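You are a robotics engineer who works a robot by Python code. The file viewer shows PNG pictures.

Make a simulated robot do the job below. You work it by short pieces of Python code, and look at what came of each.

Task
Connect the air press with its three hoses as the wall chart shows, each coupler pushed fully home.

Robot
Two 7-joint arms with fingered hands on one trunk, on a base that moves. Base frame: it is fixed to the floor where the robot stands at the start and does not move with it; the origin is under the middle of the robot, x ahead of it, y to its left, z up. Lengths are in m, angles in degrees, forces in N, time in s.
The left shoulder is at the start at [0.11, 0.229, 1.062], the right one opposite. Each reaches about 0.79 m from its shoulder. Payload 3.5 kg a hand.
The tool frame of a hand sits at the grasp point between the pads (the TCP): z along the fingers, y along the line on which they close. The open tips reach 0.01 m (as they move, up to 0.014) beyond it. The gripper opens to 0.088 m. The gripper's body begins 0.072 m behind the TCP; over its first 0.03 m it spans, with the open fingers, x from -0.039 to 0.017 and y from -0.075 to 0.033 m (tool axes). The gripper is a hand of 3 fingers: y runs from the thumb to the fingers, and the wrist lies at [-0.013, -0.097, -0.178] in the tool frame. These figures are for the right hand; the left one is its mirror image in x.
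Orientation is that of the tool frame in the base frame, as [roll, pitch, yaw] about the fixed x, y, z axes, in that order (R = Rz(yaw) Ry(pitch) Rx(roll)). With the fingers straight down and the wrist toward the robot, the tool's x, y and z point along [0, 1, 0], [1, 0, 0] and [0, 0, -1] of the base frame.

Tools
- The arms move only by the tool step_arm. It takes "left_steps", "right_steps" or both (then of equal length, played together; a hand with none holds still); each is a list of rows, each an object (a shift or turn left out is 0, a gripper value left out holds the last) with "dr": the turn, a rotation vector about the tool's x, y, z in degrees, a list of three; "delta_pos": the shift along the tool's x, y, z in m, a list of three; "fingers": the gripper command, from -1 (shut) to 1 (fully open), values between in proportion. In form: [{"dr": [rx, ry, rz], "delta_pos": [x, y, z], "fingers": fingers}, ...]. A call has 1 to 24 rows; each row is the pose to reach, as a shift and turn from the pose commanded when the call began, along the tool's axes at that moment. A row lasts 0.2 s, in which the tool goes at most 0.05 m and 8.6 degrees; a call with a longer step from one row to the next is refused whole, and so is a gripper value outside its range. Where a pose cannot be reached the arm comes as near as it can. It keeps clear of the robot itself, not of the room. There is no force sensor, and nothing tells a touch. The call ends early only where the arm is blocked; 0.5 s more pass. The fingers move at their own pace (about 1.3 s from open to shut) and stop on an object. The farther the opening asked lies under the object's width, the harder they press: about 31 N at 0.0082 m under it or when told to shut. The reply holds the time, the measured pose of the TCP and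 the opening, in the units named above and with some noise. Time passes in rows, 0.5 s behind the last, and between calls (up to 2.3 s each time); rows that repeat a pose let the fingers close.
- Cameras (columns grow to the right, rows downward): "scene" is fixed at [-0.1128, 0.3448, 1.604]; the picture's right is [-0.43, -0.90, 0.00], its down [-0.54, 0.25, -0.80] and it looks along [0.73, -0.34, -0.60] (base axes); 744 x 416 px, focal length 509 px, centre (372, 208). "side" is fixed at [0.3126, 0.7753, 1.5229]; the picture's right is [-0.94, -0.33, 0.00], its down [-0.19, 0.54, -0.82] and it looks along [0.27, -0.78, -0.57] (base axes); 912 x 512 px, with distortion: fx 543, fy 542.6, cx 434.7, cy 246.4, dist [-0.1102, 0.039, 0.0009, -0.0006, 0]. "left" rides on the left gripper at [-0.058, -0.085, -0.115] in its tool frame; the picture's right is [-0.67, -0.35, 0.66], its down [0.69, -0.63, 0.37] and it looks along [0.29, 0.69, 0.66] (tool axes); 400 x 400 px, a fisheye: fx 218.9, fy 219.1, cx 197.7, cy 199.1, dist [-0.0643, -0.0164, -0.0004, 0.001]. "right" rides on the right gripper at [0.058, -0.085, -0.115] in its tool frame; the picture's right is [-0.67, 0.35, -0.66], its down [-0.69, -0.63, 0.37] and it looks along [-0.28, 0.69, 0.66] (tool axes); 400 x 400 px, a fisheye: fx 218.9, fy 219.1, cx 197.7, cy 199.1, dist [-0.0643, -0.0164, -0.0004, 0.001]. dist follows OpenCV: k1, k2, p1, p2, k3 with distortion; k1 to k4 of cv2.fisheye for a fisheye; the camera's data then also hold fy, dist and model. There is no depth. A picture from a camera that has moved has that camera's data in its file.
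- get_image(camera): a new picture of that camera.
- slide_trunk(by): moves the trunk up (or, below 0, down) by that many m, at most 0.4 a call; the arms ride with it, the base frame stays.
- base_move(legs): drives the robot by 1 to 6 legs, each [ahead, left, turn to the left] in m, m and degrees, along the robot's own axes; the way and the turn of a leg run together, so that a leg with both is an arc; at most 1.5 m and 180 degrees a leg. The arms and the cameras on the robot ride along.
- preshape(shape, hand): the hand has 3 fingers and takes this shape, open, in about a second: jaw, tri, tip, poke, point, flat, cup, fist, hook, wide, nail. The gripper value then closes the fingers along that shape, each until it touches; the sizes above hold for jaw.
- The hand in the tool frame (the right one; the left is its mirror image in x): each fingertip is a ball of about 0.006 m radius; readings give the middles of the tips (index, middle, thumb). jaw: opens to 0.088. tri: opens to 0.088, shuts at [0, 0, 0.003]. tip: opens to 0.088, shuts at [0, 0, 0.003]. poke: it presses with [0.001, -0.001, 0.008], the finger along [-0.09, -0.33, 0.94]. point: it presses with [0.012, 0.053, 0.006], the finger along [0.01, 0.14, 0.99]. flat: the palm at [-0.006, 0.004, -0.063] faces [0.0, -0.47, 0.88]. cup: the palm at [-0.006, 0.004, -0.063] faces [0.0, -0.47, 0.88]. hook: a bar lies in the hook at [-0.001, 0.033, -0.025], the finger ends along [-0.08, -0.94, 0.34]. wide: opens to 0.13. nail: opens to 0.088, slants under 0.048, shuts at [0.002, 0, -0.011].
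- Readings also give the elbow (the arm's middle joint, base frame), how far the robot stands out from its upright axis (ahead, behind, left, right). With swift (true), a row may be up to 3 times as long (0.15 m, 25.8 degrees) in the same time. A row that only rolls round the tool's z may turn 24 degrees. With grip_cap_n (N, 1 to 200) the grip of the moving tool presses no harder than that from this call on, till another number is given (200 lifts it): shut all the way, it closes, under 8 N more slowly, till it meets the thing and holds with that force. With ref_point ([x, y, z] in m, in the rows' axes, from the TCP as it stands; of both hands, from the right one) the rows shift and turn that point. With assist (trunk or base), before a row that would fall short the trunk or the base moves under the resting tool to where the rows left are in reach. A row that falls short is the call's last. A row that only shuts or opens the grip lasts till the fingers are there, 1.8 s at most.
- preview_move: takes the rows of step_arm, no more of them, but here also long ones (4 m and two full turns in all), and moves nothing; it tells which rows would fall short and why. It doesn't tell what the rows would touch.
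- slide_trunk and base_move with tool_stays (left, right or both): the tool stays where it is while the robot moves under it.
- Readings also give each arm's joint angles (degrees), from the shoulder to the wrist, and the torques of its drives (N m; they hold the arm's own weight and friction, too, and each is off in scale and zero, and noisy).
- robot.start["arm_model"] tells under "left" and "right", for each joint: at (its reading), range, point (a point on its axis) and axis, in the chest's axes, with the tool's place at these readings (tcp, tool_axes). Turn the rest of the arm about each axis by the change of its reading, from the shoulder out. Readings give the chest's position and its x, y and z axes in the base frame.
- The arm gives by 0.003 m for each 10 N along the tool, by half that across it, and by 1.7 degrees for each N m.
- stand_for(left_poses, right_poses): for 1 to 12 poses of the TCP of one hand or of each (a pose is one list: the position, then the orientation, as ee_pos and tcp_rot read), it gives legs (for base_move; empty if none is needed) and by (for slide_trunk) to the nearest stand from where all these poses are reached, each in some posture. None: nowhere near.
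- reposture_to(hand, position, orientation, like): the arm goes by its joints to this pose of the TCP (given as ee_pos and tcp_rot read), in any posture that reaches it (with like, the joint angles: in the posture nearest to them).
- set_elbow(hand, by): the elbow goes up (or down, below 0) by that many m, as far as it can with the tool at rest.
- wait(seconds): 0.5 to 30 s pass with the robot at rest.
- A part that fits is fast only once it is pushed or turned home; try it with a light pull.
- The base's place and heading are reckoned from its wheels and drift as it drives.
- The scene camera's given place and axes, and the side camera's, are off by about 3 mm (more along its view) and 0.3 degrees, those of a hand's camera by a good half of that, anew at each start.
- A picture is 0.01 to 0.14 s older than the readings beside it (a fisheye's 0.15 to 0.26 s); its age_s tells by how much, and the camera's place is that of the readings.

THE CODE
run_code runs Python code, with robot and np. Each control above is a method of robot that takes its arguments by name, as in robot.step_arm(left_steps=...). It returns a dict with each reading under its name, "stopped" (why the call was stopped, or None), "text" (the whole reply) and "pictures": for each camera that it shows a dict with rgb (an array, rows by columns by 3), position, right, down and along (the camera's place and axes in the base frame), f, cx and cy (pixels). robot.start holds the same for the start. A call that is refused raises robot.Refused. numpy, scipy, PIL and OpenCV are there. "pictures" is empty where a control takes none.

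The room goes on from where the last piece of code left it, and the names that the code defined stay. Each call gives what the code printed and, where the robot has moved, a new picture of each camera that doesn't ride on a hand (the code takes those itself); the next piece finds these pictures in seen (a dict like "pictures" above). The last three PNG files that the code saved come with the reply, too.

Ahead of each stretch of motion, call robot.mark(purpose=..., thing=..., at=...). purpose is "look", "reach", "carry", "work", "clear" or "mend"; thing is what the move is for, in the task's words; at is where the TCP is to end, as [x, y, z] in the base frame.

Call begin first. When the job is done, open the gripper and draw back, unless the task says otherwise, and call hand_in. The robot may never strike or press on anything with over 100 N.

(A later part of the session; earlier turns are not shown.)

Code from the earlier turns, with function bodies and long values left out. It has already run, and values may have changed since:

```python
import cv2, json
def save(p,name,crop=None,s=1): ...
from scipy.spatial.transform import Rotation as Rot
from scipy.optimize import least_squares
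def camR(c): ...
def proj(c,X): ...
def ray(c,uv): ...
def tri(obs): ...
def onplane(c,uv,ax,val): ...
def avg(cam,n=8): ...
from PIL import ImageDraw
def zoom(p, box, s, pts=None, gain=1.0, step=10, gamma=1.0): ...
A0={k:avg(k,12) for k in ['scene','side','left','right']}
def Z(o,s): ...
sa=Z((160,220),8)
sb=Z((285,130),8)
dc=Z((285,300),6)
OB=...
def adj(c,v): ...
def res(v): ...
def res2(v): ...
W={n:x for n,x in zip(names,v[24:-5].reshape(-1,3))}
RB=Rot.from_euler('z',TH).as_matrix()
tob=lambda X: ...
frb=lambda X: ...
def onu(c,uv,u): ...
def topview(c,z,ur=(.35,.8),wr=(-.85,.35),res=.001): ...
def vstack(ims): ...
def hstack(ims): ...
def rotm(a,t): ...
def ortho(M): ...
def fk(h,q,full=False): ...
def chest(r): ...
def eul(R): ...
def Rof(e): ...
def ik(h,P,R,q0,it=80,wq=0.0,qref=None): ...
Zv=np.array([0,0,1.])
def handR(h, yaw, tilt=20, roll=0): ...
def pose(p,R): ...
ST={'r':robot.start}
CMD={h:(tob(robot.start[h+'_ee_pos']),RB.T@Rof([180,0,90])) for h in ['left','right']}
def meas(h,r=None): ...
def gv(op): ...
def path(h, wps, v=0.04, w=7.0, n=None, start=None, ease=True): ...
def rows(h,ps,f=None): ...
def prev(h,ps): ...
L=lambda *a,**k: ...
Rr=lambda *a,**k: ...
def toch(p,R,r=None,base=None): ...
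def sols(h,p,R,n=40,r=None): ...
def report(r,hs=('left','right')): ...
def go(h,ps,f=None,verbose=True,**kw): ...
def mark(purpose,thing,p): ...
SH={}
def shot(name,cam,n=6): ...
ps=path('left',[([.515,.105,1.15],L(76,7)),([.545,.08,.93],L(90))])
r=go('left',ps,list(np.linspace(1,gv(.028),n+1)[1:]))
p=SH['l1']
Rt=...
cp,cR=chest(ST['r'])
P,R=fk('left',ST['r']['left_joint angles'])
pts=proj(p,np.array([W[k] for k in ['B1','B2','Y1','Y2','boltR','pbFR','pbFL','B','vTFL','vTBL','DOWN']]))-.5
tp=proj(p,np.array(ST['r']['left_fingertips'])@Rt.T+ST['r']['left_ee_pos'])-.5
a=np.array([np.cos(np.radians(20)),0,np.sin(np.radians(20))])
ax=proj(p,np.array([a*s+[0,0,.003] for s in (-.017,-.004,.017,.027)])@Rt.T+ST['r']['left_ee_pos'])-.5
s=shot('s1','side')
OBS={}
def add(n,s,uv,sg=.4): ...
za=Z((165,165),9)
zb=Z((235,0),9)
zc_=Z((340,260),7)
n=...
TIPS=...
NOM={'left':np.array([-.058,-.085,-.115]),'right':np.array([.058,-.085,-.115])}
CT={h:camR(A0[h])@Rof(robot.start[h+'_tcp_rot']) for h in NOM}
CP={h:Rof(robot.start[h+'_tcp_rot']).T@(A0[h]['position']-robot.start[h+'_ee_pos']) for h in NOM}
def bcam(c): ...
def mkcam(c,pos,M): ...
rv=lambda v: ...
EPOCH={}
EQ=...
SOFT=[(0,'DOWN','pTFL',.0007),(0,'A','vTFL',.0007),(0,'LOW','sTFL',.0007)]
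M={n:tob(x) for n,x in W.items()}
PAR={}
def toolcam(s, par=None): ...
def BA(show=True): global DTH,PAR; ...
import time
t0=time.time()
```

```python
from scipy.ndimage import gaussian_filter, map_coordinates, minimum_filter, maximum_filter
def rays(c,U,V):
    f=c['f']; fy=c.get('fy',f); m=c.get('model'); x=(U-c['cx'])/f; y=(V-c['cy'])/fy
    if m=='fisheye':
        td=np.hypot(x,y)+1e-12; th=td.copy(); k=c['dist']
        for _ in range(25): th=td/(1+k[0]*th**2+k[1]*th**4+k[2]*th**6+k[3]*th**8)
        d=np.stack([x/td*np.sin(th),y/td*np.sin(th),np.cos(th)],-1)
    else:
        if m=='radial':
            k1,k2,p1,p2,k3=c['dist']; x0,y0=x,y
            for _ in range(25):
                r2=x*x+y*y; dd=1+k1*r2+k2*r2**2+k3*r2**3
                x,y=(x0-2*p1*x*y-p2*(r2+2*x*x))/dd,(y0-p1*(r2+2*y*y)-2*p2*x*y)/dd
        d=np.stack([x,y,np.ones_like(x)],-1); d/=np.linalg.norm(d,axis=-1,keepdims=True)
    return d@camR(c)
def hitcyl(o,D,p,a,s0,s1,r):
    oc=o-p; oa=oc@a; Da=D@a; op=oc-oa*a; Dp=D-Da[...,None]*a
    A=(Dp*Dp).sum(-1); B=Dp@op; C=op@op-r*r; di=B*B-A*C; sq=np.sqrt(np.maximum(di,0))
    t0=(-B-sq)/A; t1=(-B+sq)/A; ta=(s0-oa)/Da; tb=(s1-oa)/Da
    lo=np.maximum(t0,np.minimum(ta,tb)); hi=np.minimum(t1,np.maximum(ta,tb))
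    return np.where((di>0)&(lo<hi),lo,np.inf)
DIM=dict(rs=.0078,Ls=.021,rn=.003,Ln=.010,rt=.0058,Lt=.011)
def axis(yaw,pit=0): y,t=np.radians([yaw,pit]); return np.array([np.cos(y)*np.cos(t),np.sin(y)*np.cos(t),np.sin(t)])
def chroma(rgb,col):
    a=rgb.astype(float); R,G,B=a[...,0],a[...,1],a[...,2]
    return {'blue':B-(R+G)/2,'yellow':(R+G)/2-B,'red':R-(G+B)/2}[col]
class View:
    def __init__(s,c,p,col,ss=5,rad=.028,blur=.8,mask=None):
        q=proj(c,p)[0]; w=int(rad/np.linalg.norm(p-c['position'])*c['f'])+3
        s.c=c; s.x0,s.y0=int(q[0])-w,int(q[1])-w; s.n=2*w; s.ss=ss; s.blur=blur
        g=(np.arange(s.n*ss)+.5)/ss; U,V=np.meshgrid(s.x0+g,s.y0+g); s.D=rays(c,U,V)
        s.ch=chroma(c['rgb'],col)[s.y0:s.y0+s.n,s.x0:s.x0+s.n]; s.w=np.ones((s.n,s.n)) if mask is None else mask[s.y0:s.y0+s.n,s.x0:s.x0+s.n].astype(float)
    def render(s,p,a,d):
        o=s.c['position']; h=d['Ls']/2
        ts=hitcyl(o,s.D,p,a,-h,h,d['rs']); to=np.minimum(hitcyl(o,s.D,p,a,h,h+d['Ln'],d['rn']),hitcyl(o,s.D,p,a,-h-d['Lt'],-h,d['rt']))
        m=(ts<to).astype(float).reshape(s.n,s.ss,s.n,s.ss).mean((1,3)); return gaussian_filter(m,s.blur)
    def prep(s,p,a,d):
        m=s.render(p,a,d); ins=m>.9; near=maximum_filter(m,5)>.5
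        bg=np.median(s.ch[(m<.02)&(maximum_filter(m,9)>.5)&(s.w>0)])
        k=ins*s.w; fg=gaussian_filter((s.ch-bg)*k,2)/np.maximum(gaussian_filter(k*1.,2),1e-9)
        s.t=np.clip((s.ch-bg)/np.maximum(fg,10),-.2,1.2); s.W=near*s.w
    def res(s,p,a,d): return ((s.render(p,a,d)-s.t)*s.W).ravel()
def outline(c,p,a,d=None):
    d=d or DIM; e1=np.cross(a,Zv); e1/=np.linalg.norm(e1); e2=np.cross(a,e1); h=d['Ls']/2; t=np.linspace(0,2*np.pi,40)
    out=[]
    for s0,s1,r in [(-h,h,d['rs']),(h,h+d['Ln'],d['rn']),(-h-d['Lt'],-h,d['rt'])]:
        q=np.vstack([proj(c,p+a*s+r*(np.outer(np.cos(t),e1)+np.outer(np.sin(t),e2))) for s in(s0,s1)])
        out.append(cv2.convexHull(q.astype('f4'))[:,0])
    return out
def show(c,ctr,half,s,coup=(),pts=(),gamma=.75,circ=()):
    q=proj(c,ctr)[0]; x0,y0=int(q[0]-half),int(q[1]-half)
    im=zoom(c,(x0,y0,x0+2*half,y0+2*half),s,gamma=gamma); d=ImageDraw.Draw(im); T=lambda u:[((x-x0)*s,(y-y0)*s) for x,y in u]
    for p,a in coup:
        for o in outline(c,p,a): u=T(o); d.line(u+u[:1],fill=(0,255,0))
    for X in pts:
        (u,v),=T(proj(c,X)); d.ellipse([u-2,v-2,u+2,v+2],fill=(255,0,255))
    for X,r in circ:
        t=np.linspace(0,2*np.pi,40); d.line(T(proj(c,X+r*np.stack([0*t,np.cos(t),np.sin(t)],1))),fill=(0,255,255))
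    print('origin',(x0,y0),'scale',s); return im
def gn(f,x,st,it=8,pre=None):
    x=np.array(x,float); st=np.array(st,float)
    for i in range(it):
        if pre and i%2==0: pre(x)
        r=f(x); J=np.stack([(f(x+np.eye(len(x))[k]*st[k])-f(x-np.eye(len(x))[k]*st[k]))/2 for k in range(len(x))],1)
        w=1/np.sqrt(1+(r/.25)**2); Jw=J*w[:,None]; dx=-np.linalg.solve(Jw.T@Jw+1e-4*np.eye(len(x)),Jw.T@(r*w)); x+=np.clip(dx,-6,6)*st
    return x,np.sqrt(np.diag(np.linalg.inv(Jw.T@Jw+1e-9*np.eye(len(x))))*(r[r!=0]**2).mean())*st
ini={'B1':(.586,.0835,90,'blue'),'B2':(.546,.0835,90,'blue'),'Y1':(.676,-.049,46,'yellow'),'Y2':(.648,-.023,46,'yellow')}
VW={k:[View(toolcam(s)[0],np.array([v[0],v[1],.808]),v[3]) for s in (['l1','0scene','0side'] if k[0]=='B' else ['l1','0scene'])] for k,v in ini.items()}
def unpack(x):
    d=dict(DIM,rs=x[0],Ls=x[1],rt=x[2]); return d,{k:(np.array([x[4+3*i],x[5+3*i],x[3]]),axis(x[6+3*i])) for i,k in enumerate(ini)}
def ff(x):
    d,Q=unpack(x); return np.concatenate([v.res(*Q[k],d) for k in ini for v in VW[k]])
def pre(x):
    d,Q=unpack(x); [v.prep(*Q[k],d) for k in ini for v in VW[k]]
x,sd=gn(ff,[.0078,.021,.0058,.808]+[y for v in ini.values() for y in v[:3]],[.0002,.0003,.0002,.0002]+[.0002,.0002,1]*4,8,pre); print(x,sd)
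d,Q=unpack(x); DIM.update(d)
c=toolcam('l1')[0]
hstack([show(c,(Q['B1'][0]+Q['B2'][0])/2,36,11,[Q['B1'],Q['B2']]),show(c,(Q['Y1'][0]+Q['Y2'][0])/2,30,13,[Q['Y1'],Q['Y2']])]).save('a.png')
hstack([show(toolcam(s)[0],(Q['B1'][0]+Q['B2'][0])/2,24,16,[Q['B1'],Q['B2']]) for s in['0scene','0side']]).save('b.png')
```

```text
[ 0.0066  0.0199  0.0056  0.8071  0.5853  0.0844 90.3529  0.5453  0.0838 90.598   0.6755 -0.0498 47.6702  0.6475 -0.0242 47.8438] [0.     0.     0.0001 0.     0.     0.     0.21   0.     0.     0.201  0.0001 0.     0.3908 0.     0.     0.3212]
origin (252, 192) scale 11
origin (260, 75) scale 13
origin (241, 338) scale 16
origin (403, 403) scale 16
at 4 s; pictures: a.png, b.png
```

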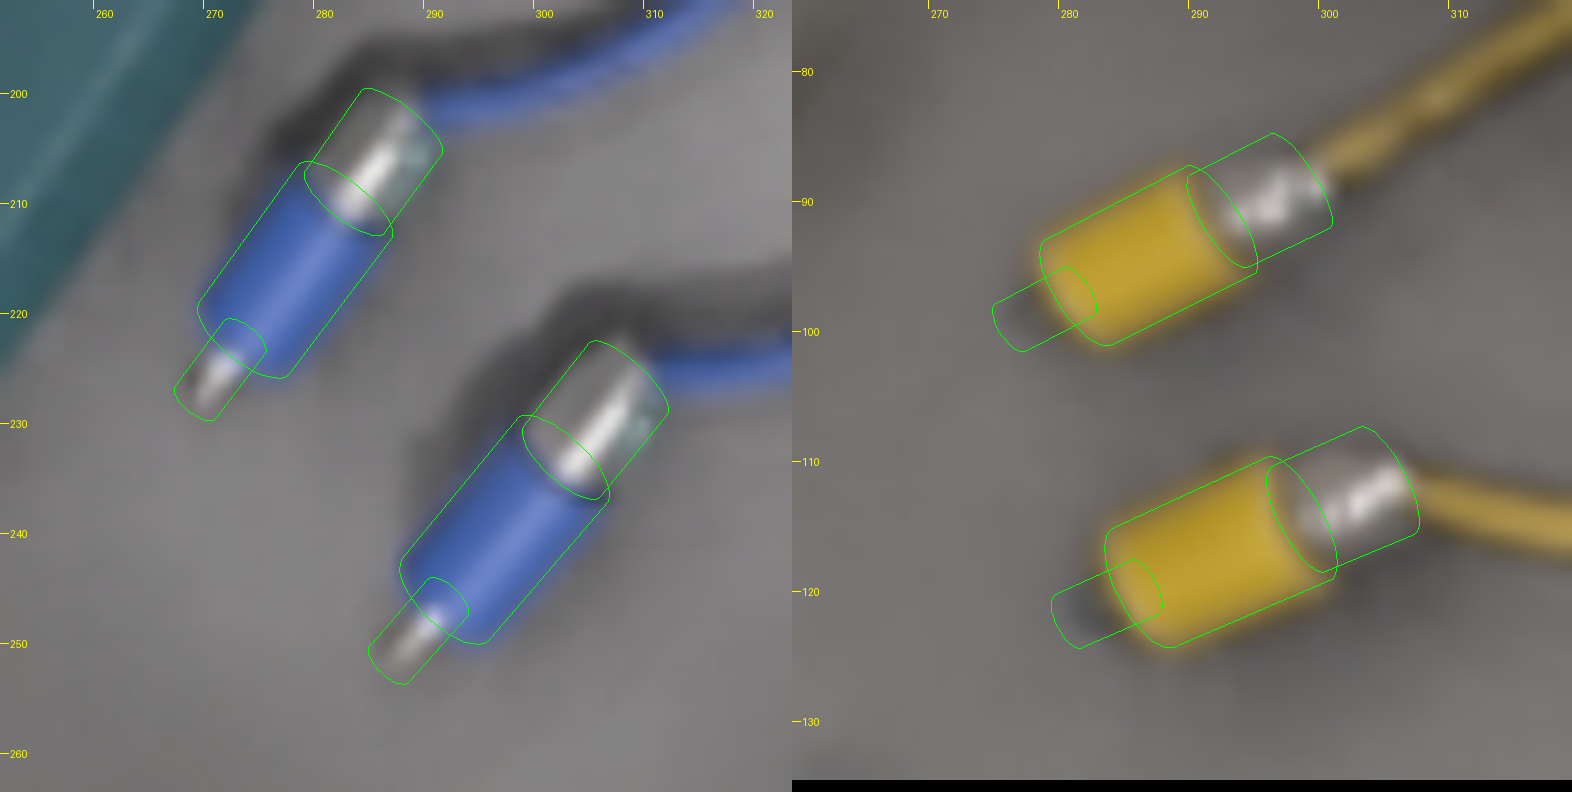

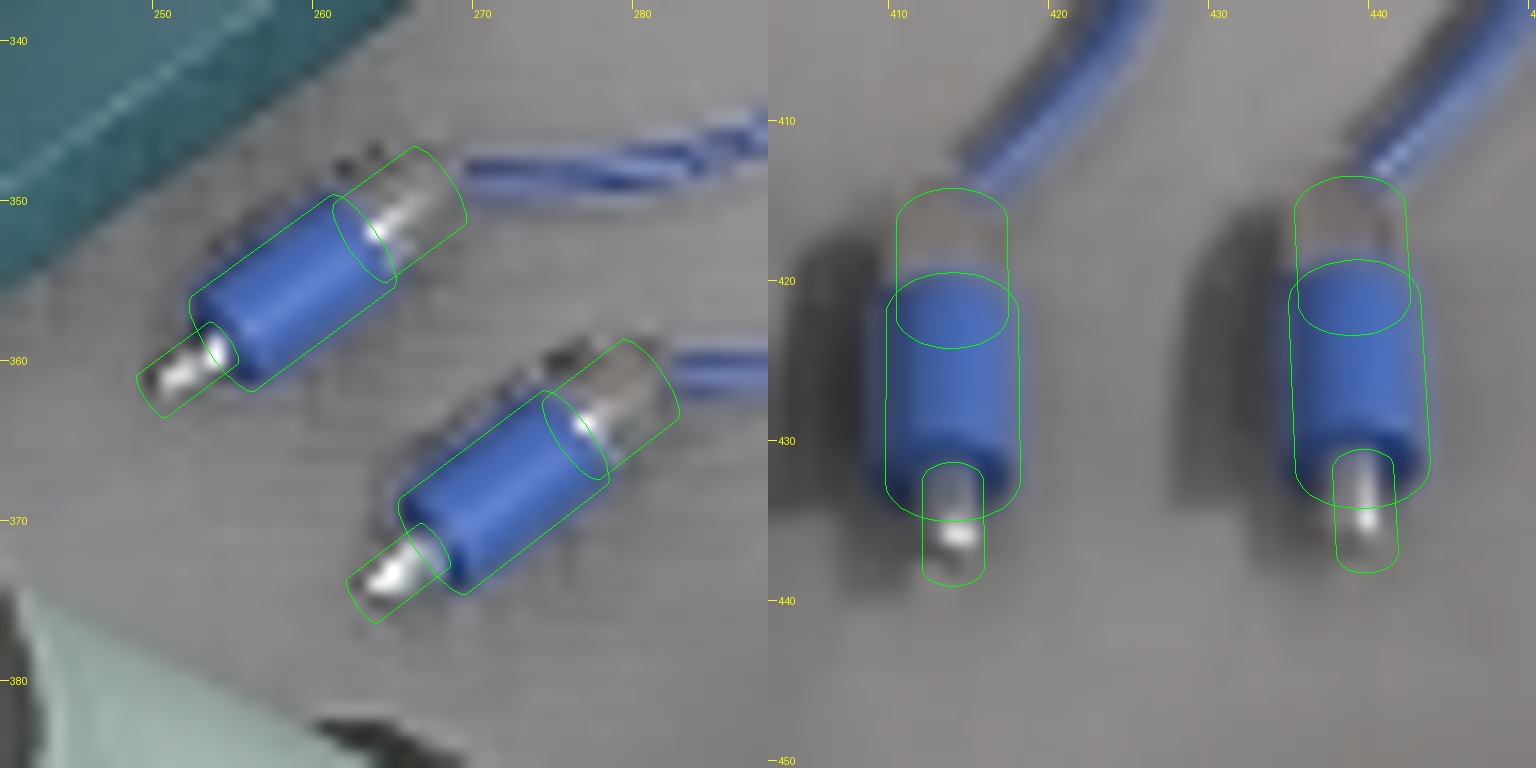

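```python
def campose(c,h):
    b=bcam(c); Rt=camR(b).T@CT[h]; return b['position']-Rt@CP[h],Rt
for h in ['left','right']:
    q=robot.get_image(camera=h)['pictures'][h]; p_,R_=campose(q,h)
    print(h,q['position'],p_,meas(h)[0],CMD[h][0],np.degrees(Rot.from_matrix(R_@CMD[h][1].T).as_rotvec()))
print(campose(SH['l1'],'left')[0],SH['l1']['position'])
print(ST['r']['pictures'].keys())
```

```text
left [0.4334 0.1496 1.022 ] [0.5432 0.0805 0.9328] [0.5429 0.0802 0.9318] [0.545 0.08  0.93 ] [-0.0238  0.1627 -0.0614]
right [0.318  0.0304 1.3567] [ 0.3668 -0.1702  1.24  ] [ 0.3668 -0.1702  1.2399] [ 0.367  -0.1701  1.2398] [ 0.0174  0.1657 -0.0015]
[0.5432 0.0805 0.9328] [0.4334 0.1496 1.022 ]
dict_keys([])
at 4 s; pictures: none, as the robot has not moved
```

```python
OFF={'left':campose(SH['l1'],'left')[0]-CMD['left'][0],'right':np.zeros(3)}
TILT=16
g=Q['B1'][0]-.008*Q['B1'][1]; g[2]=.8115; g[0]-=.0007
Rg=L(90.3,TILT)
ps=path('left',[(np.array([.568,.0775,.868])-OFF['left'],Rg),(g+[0,0,.02]-OFF['left'],Rg)],v=.03)
r=go('left',ps,gv(.023))
p=shot('l2','left'); c,(pt,Rt)=toolcam('l2'); print(pt,g+[0,0,.02],np.degrees(Rot.from_matrix(Rt@Rg.T).as_rotvec()))
tips=lambda h,pt,Rt,r=None:pt+np.array((r or ST['r'])[h+'_fingertips'])@Rt.T
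show(c,Q['B1'][0],65,10,[Q['B1'],Q['B2']],list(tips('left',pt,Rt))+[M[k] for k in('pbFR','pbFL','pbbFR','pbbFL')]).save('a.png')
s=shot('s2','side'); show(toolcam('s2')[0],Q['B1'][0]+[0,0,.03],60,9,[Q['B1'],Q['B2']],list(tips('left',pt,Rt))).save('b.png')
```

```text
left t 5.0 tcp [0.585  0.0766 0.8314] err mm [-1.4  0.7  2.7] rot err [-0.1  0.2  0.3] open 0.0241 
  q [105.5, 75.8, -95.6, 124.7, 88.8, -105.5, 126.6] elbow [0.457 0.308 1.107] tq [9.27, 2.59, 5.41, -0.52, -0.39, -0.07, 0.04] 
  tips [[-0.0053, 0.0171, 0.0038], [0.0095, 0.0172, 0.003], [0.0001, -0.0179, 0.0017]]
[0.5845 0.0759 0.8307] [0.5846 0.0764 0.8315] [ 0.0543  0.2234 -0.046 ]
origin (160, 185) scale 10
origin (354, 355) scale 9
at 5 s; pictures: scene, side, a.png, b.png
```

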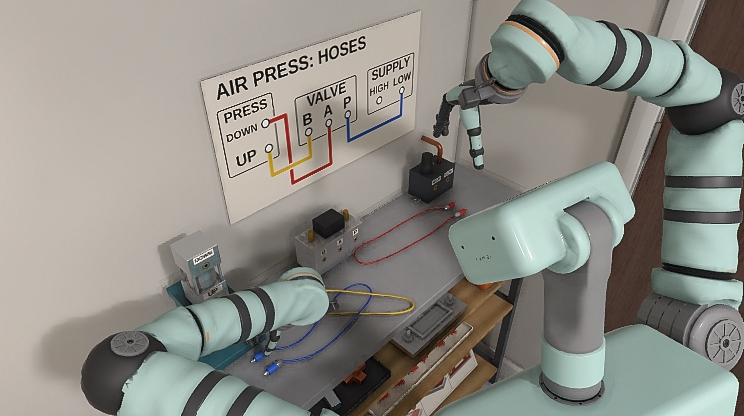

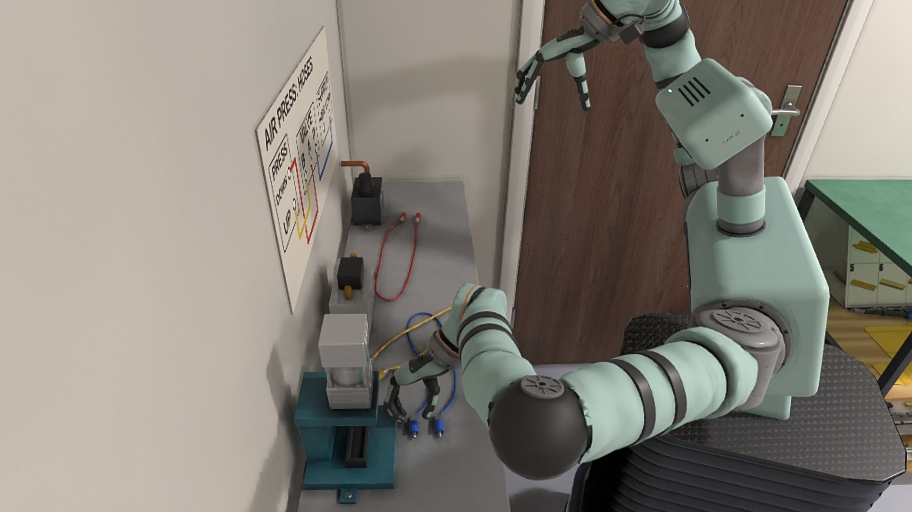

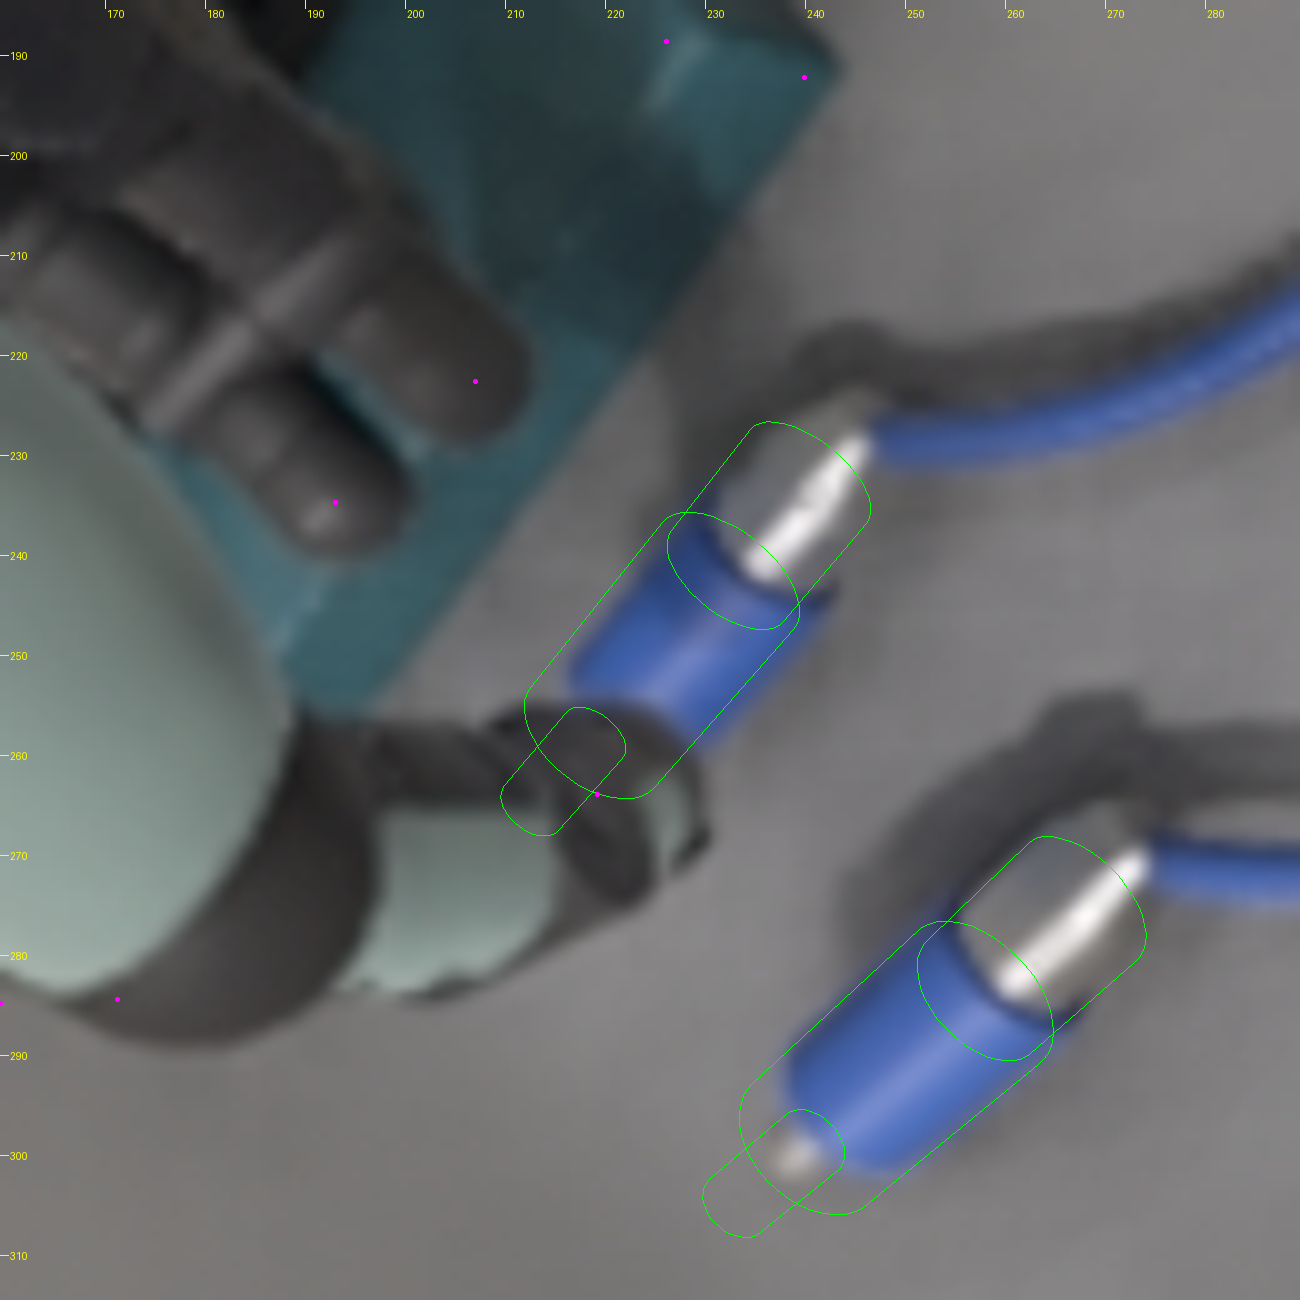

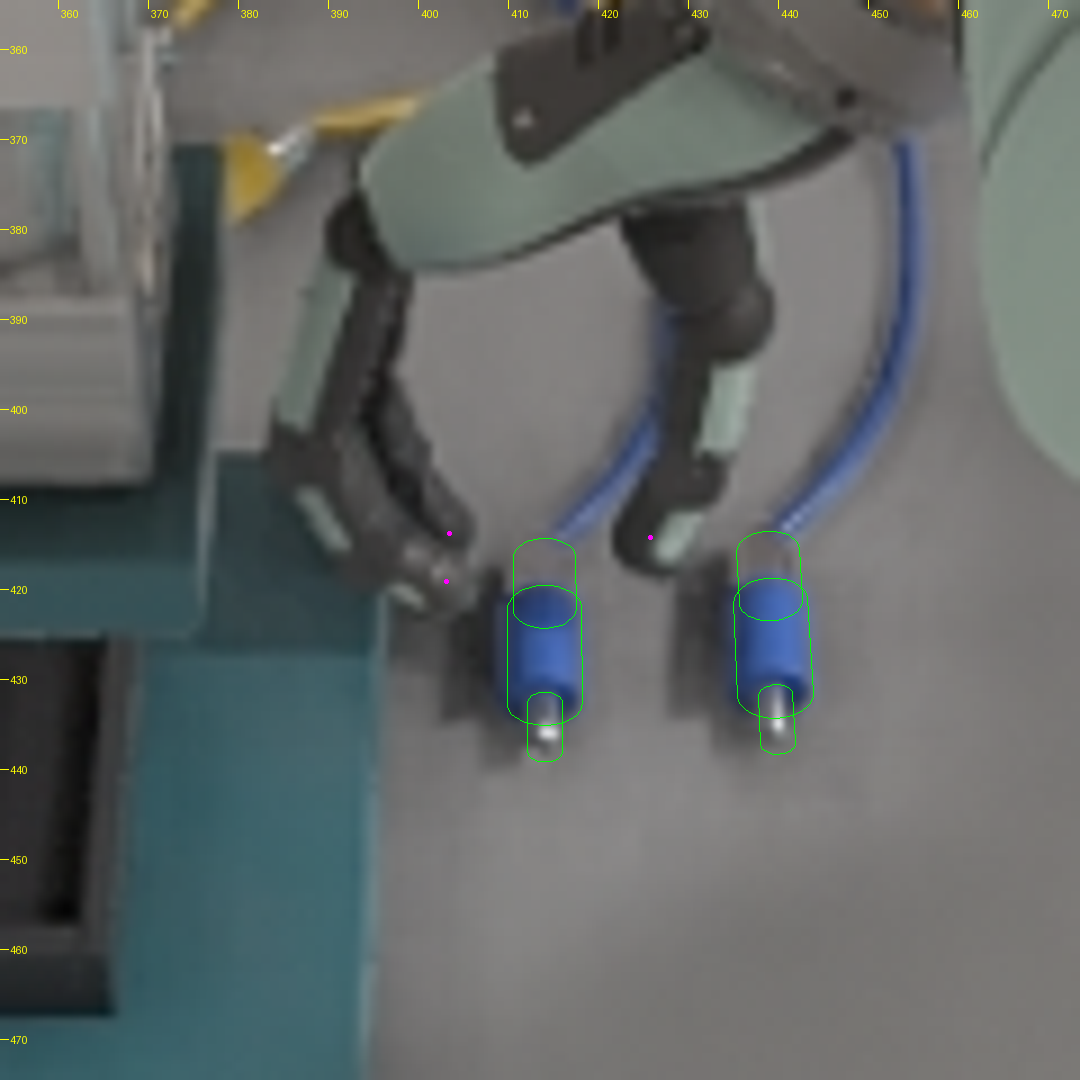

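```python
p2=shot('l2b','left'); print(p2['position'],SH['l2']['position'],p2['age_s'],SH['l2']['age_s'],np.abs(p2['rgb'].astype(int)-SH['l2']['rgb']).mean())
c,(pt,Rt)=toolcam('l2b')
show(c,Q['B1'][0],65,10,[Q['B1'],Q['B2']],list(tips('left',pt,Rt))+[M[k] for k in('pbFR','pbFL','pbbFR','pbbFL')]).save('a.png')
print({k:v for k,v in seen['side'].items() if k!='rgb'})
```

```text
[0.4721 0.1656 0.9262] [0.4721 0.1656 0.9262] 0.219 0.219 2.16944375
origin (160, 185) scale 10
{'position': array([0.3126, 0.7753, 1.5229]), 'right': array([-0.945, -0.327,  0.   ]), 'down': array([-0.1865,  0.539 , -0.8214]), 'along': array([ 0.2686, -0.7762, -0.5704]), 'f': 543.0, 'cx': 434.7, 'cy': 246.4, 'fy': 542.6, 'dist': array([-0.1102,  0.039 ,  0.0009, -0.0006,  0.    ]), 'model': 'radial', 'age_s': 0.023}
at 5 s; pictures: a.png
```

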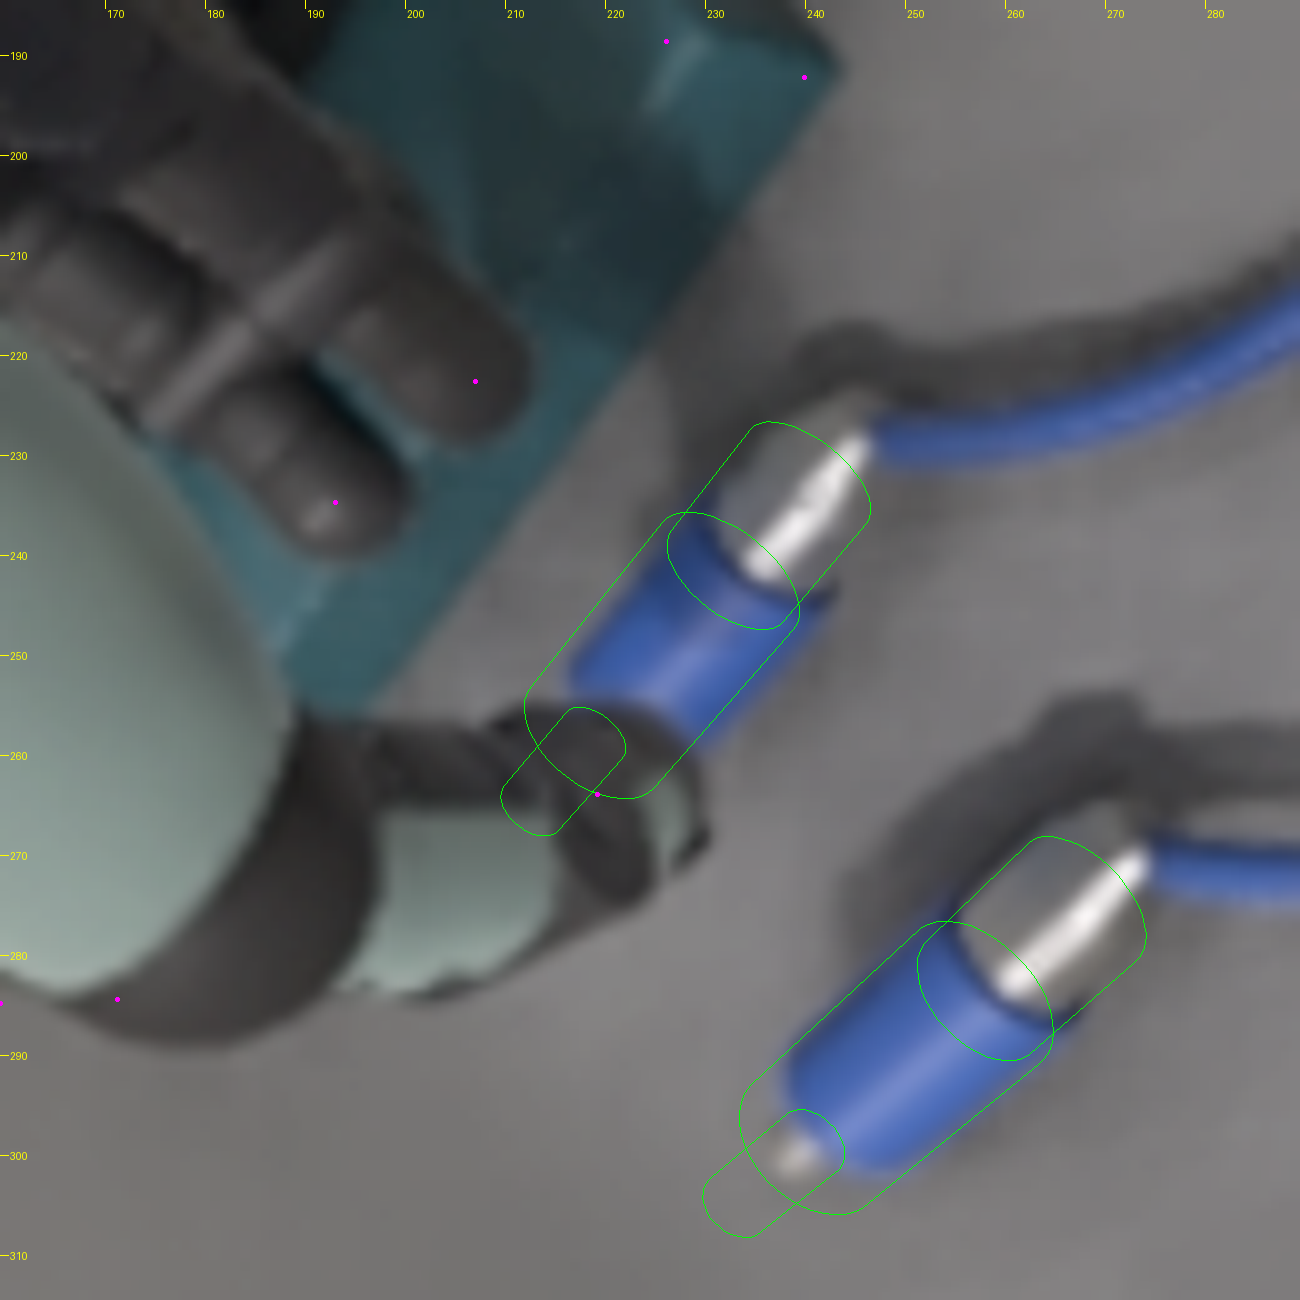

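```python
r=robot.wait(seconds=0.5); report(r,['left'])
p2=shot('l2b','left'); print(p2['position'],SH['l2']['position'],p2['age_s'],np.abs(p2['rgb'].astype(int)-SH['l2']['rgb']).mean())
c,(pt,Rt)=toolcam('l2b'); print(pt,np.degrees(Rot.from_matrix(Rt@Rg.T).as_rotvec()))
show(c,Q['B1'][0],65,10,[Q['B1'],Q['B2']],list(tips('left',pt,Rt))+[M[k] for k in('pbFR','pbFL','pbbFR','pbbFL')]).save('a.png')
save(p2,'b.png',None,3)
```

```text
left t 5.5 tcp [0.5847 0.0765 0.8315] err mm [-1.7  0.6  2.8] rot err [-0.1  0.2  0.2] open 0.0241 
  q [105.4, 75.8, -95.6, 124.8, 88.7, -105.5, 126.7] elbow [0.455 0.306 1.109] tq [9.81, 3.16, 5.33, -0.6, -0.34, -0.07, 0.06] 
  tips [[-0.0053, 0.0171, 0.0038], [0.0095, 0.0172, 0.003], [0.0001, -0.0179, 0.0017]]
[0.4717 0.1654 0.9262] [0.4721 0.1656 0.9262] 0.227 4.089470833333333
[0.5842 0.0757 0.8307] [ 0.0255  0.1684 -0.107 ]
origin (160, 185) scale 10
at 6 s; pictures: scene, side, a.png, b.png
```

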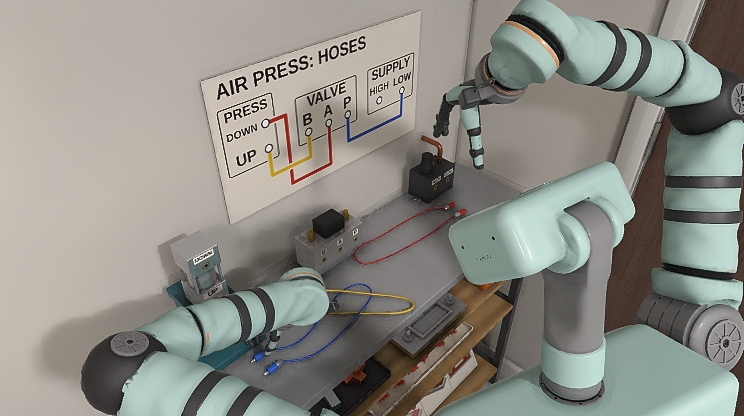

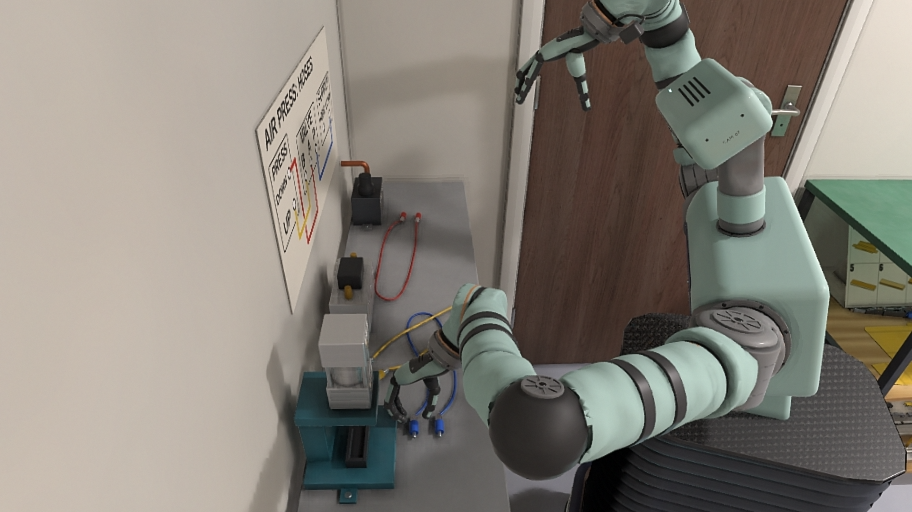

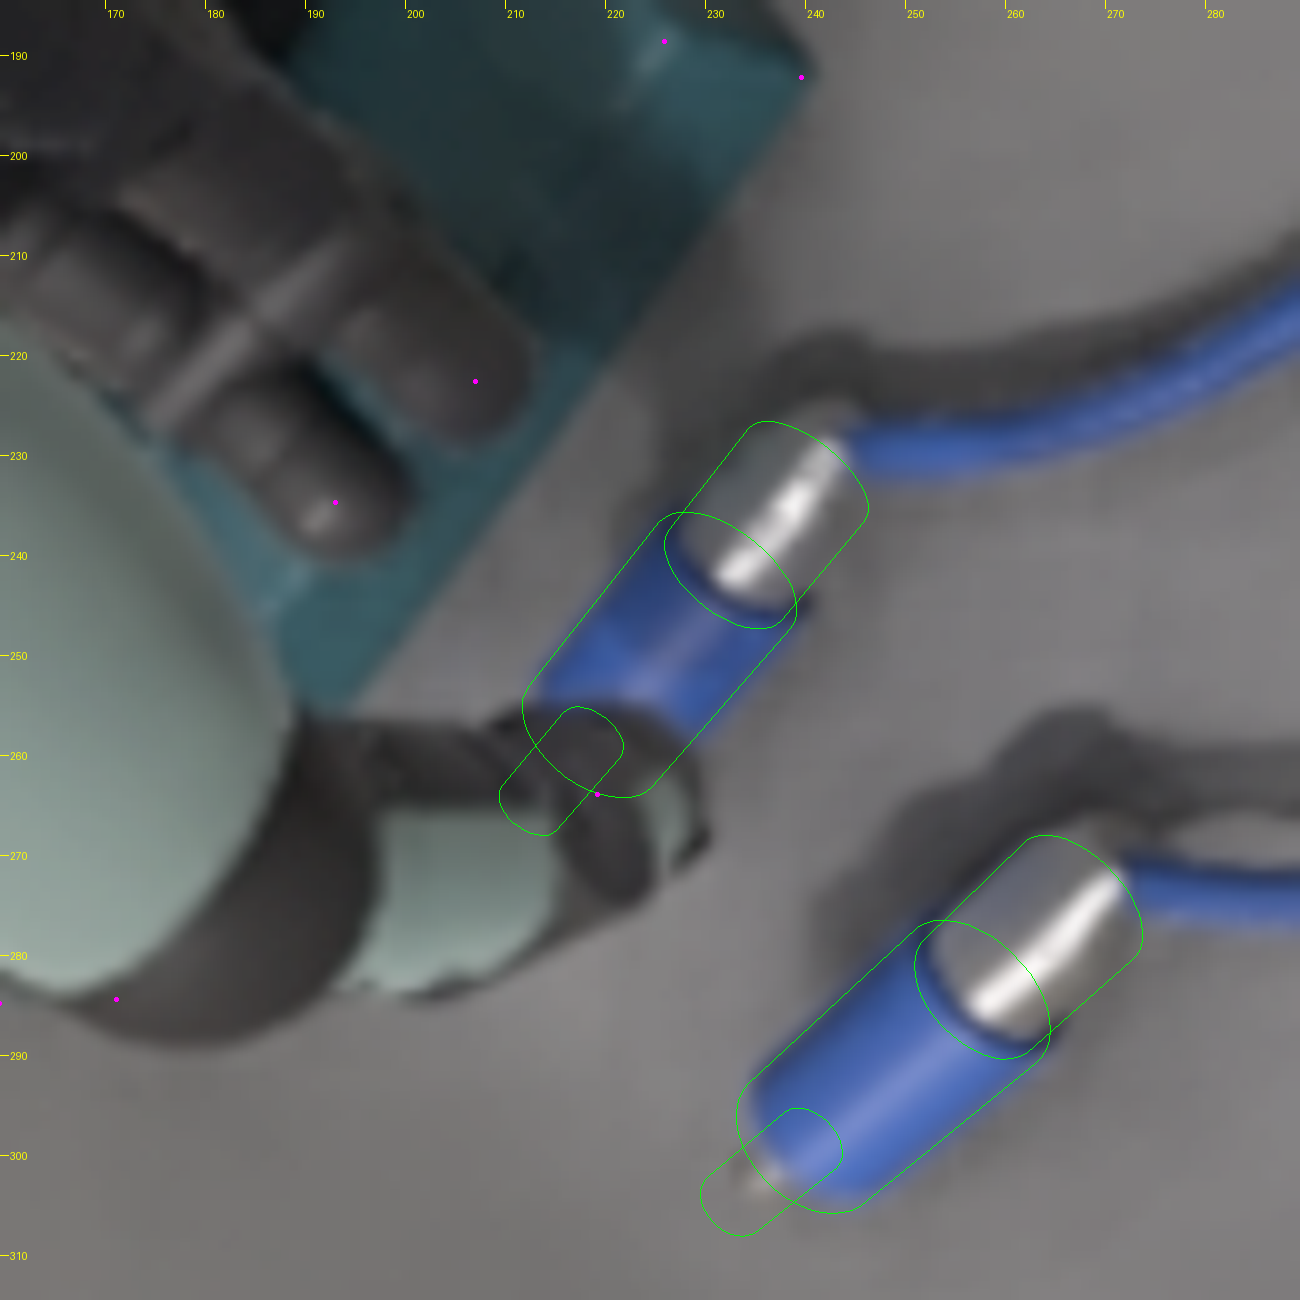

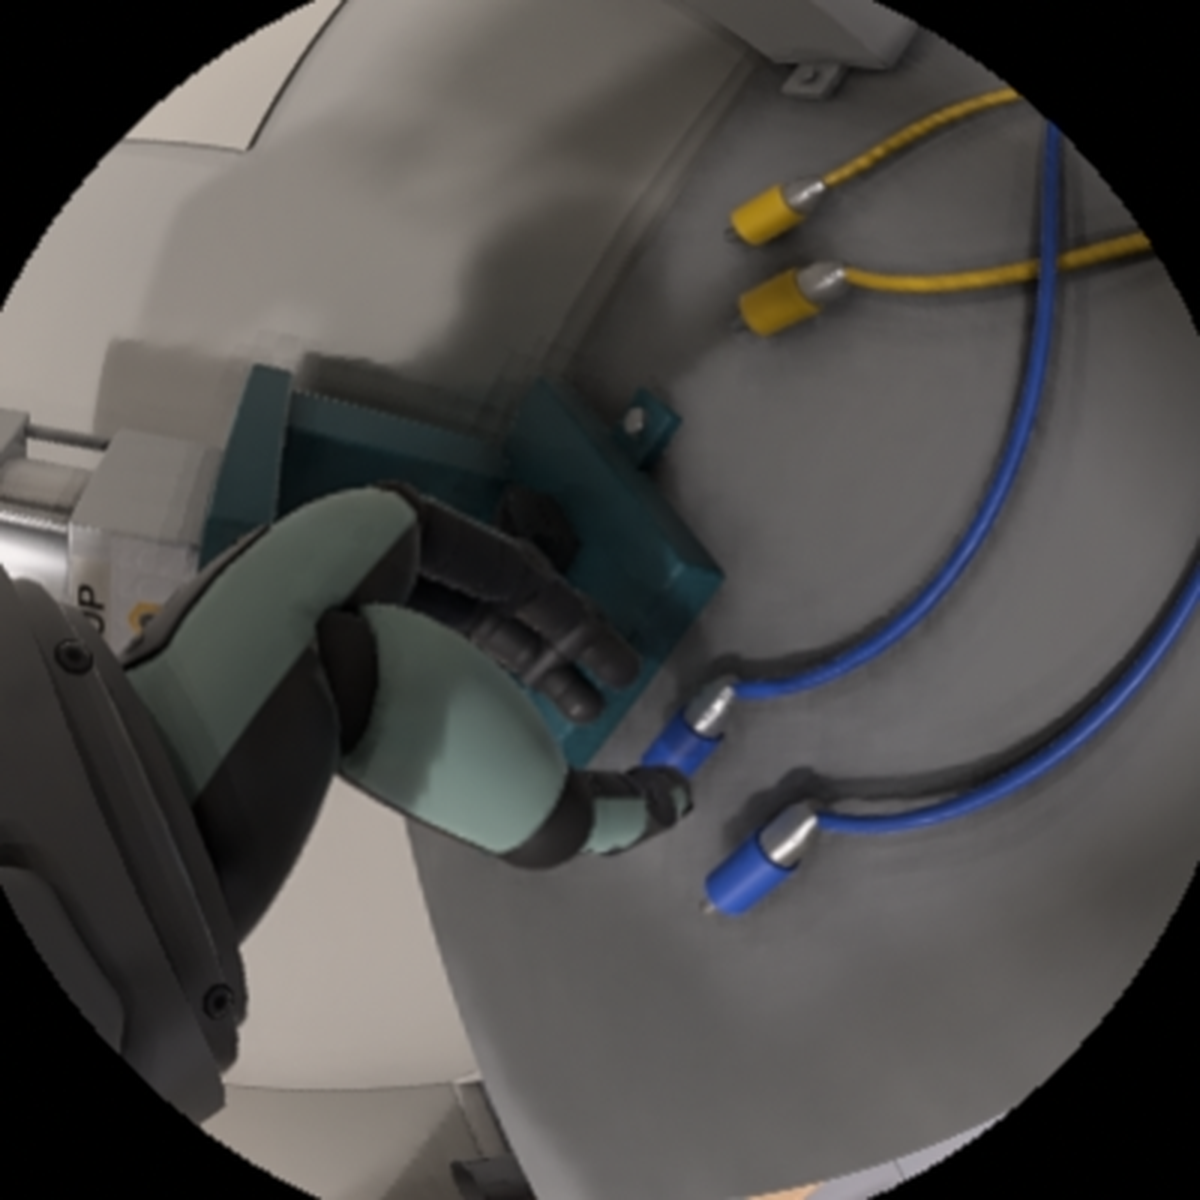

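```python
def settle(h=None):
    r=robot.wait(seconds=0.5); ST['r']=r; return r
d=g+[-.0003,0,0]-pt
p0,R0=CMD['left']
ps=[(p0+d*k,R0) for k in (.4,.8,1,1,1)]
r=go('left',ps,[gv(.0195)]*4+[-1])
p=shot('l3','left'); c,(pt,Rt)=toolcam('l3'); print(pt,g)
show(c,Q['B1'][0],45,14,[Q['B1']],list(tips('left',pt,Rt))+[M[k] for k in('pbFR','pbFL','pbbFR','pbbFL')]).save('a.png')
s=shot('s3','side'); shot('c3','scene')
hstack([show(toolcam(s)[0],Q['B1'][0],25,16,[Q['B1']],list(tips('left',pt,Rt))) for s in('s3','c3')]).save('b.png')
```

```text
left t 7.4 tcp [0.5851 0.0754 0.8137] err mm [-1.4 -1.2  4.2] rot err [ 0.  -0.1  0.1] open 0.0072 
  q [103.1, 74.6, -96.1, 124.1, 85.6, -104.3, 127.5] elbow [0.463 0.305 1.094] tq [7.69, 3.4, 3.88, -0.55, 0.03, 0.12, -0.04] 
  tips [[-0.0029, 0.009, 0.0029], [0.0096, 0.0097, 0.0032], [0.0007, -0.0076, 0.0023]]
[0.5848 0.0756 0.8142] [0.5846 0.0764 0.8115]
origin (164, 206) scale 14
origin (389, 402) scale 16
origin (234, 331) scale 16
at 7 s; pictures: scene, side, a.png, b.png
```

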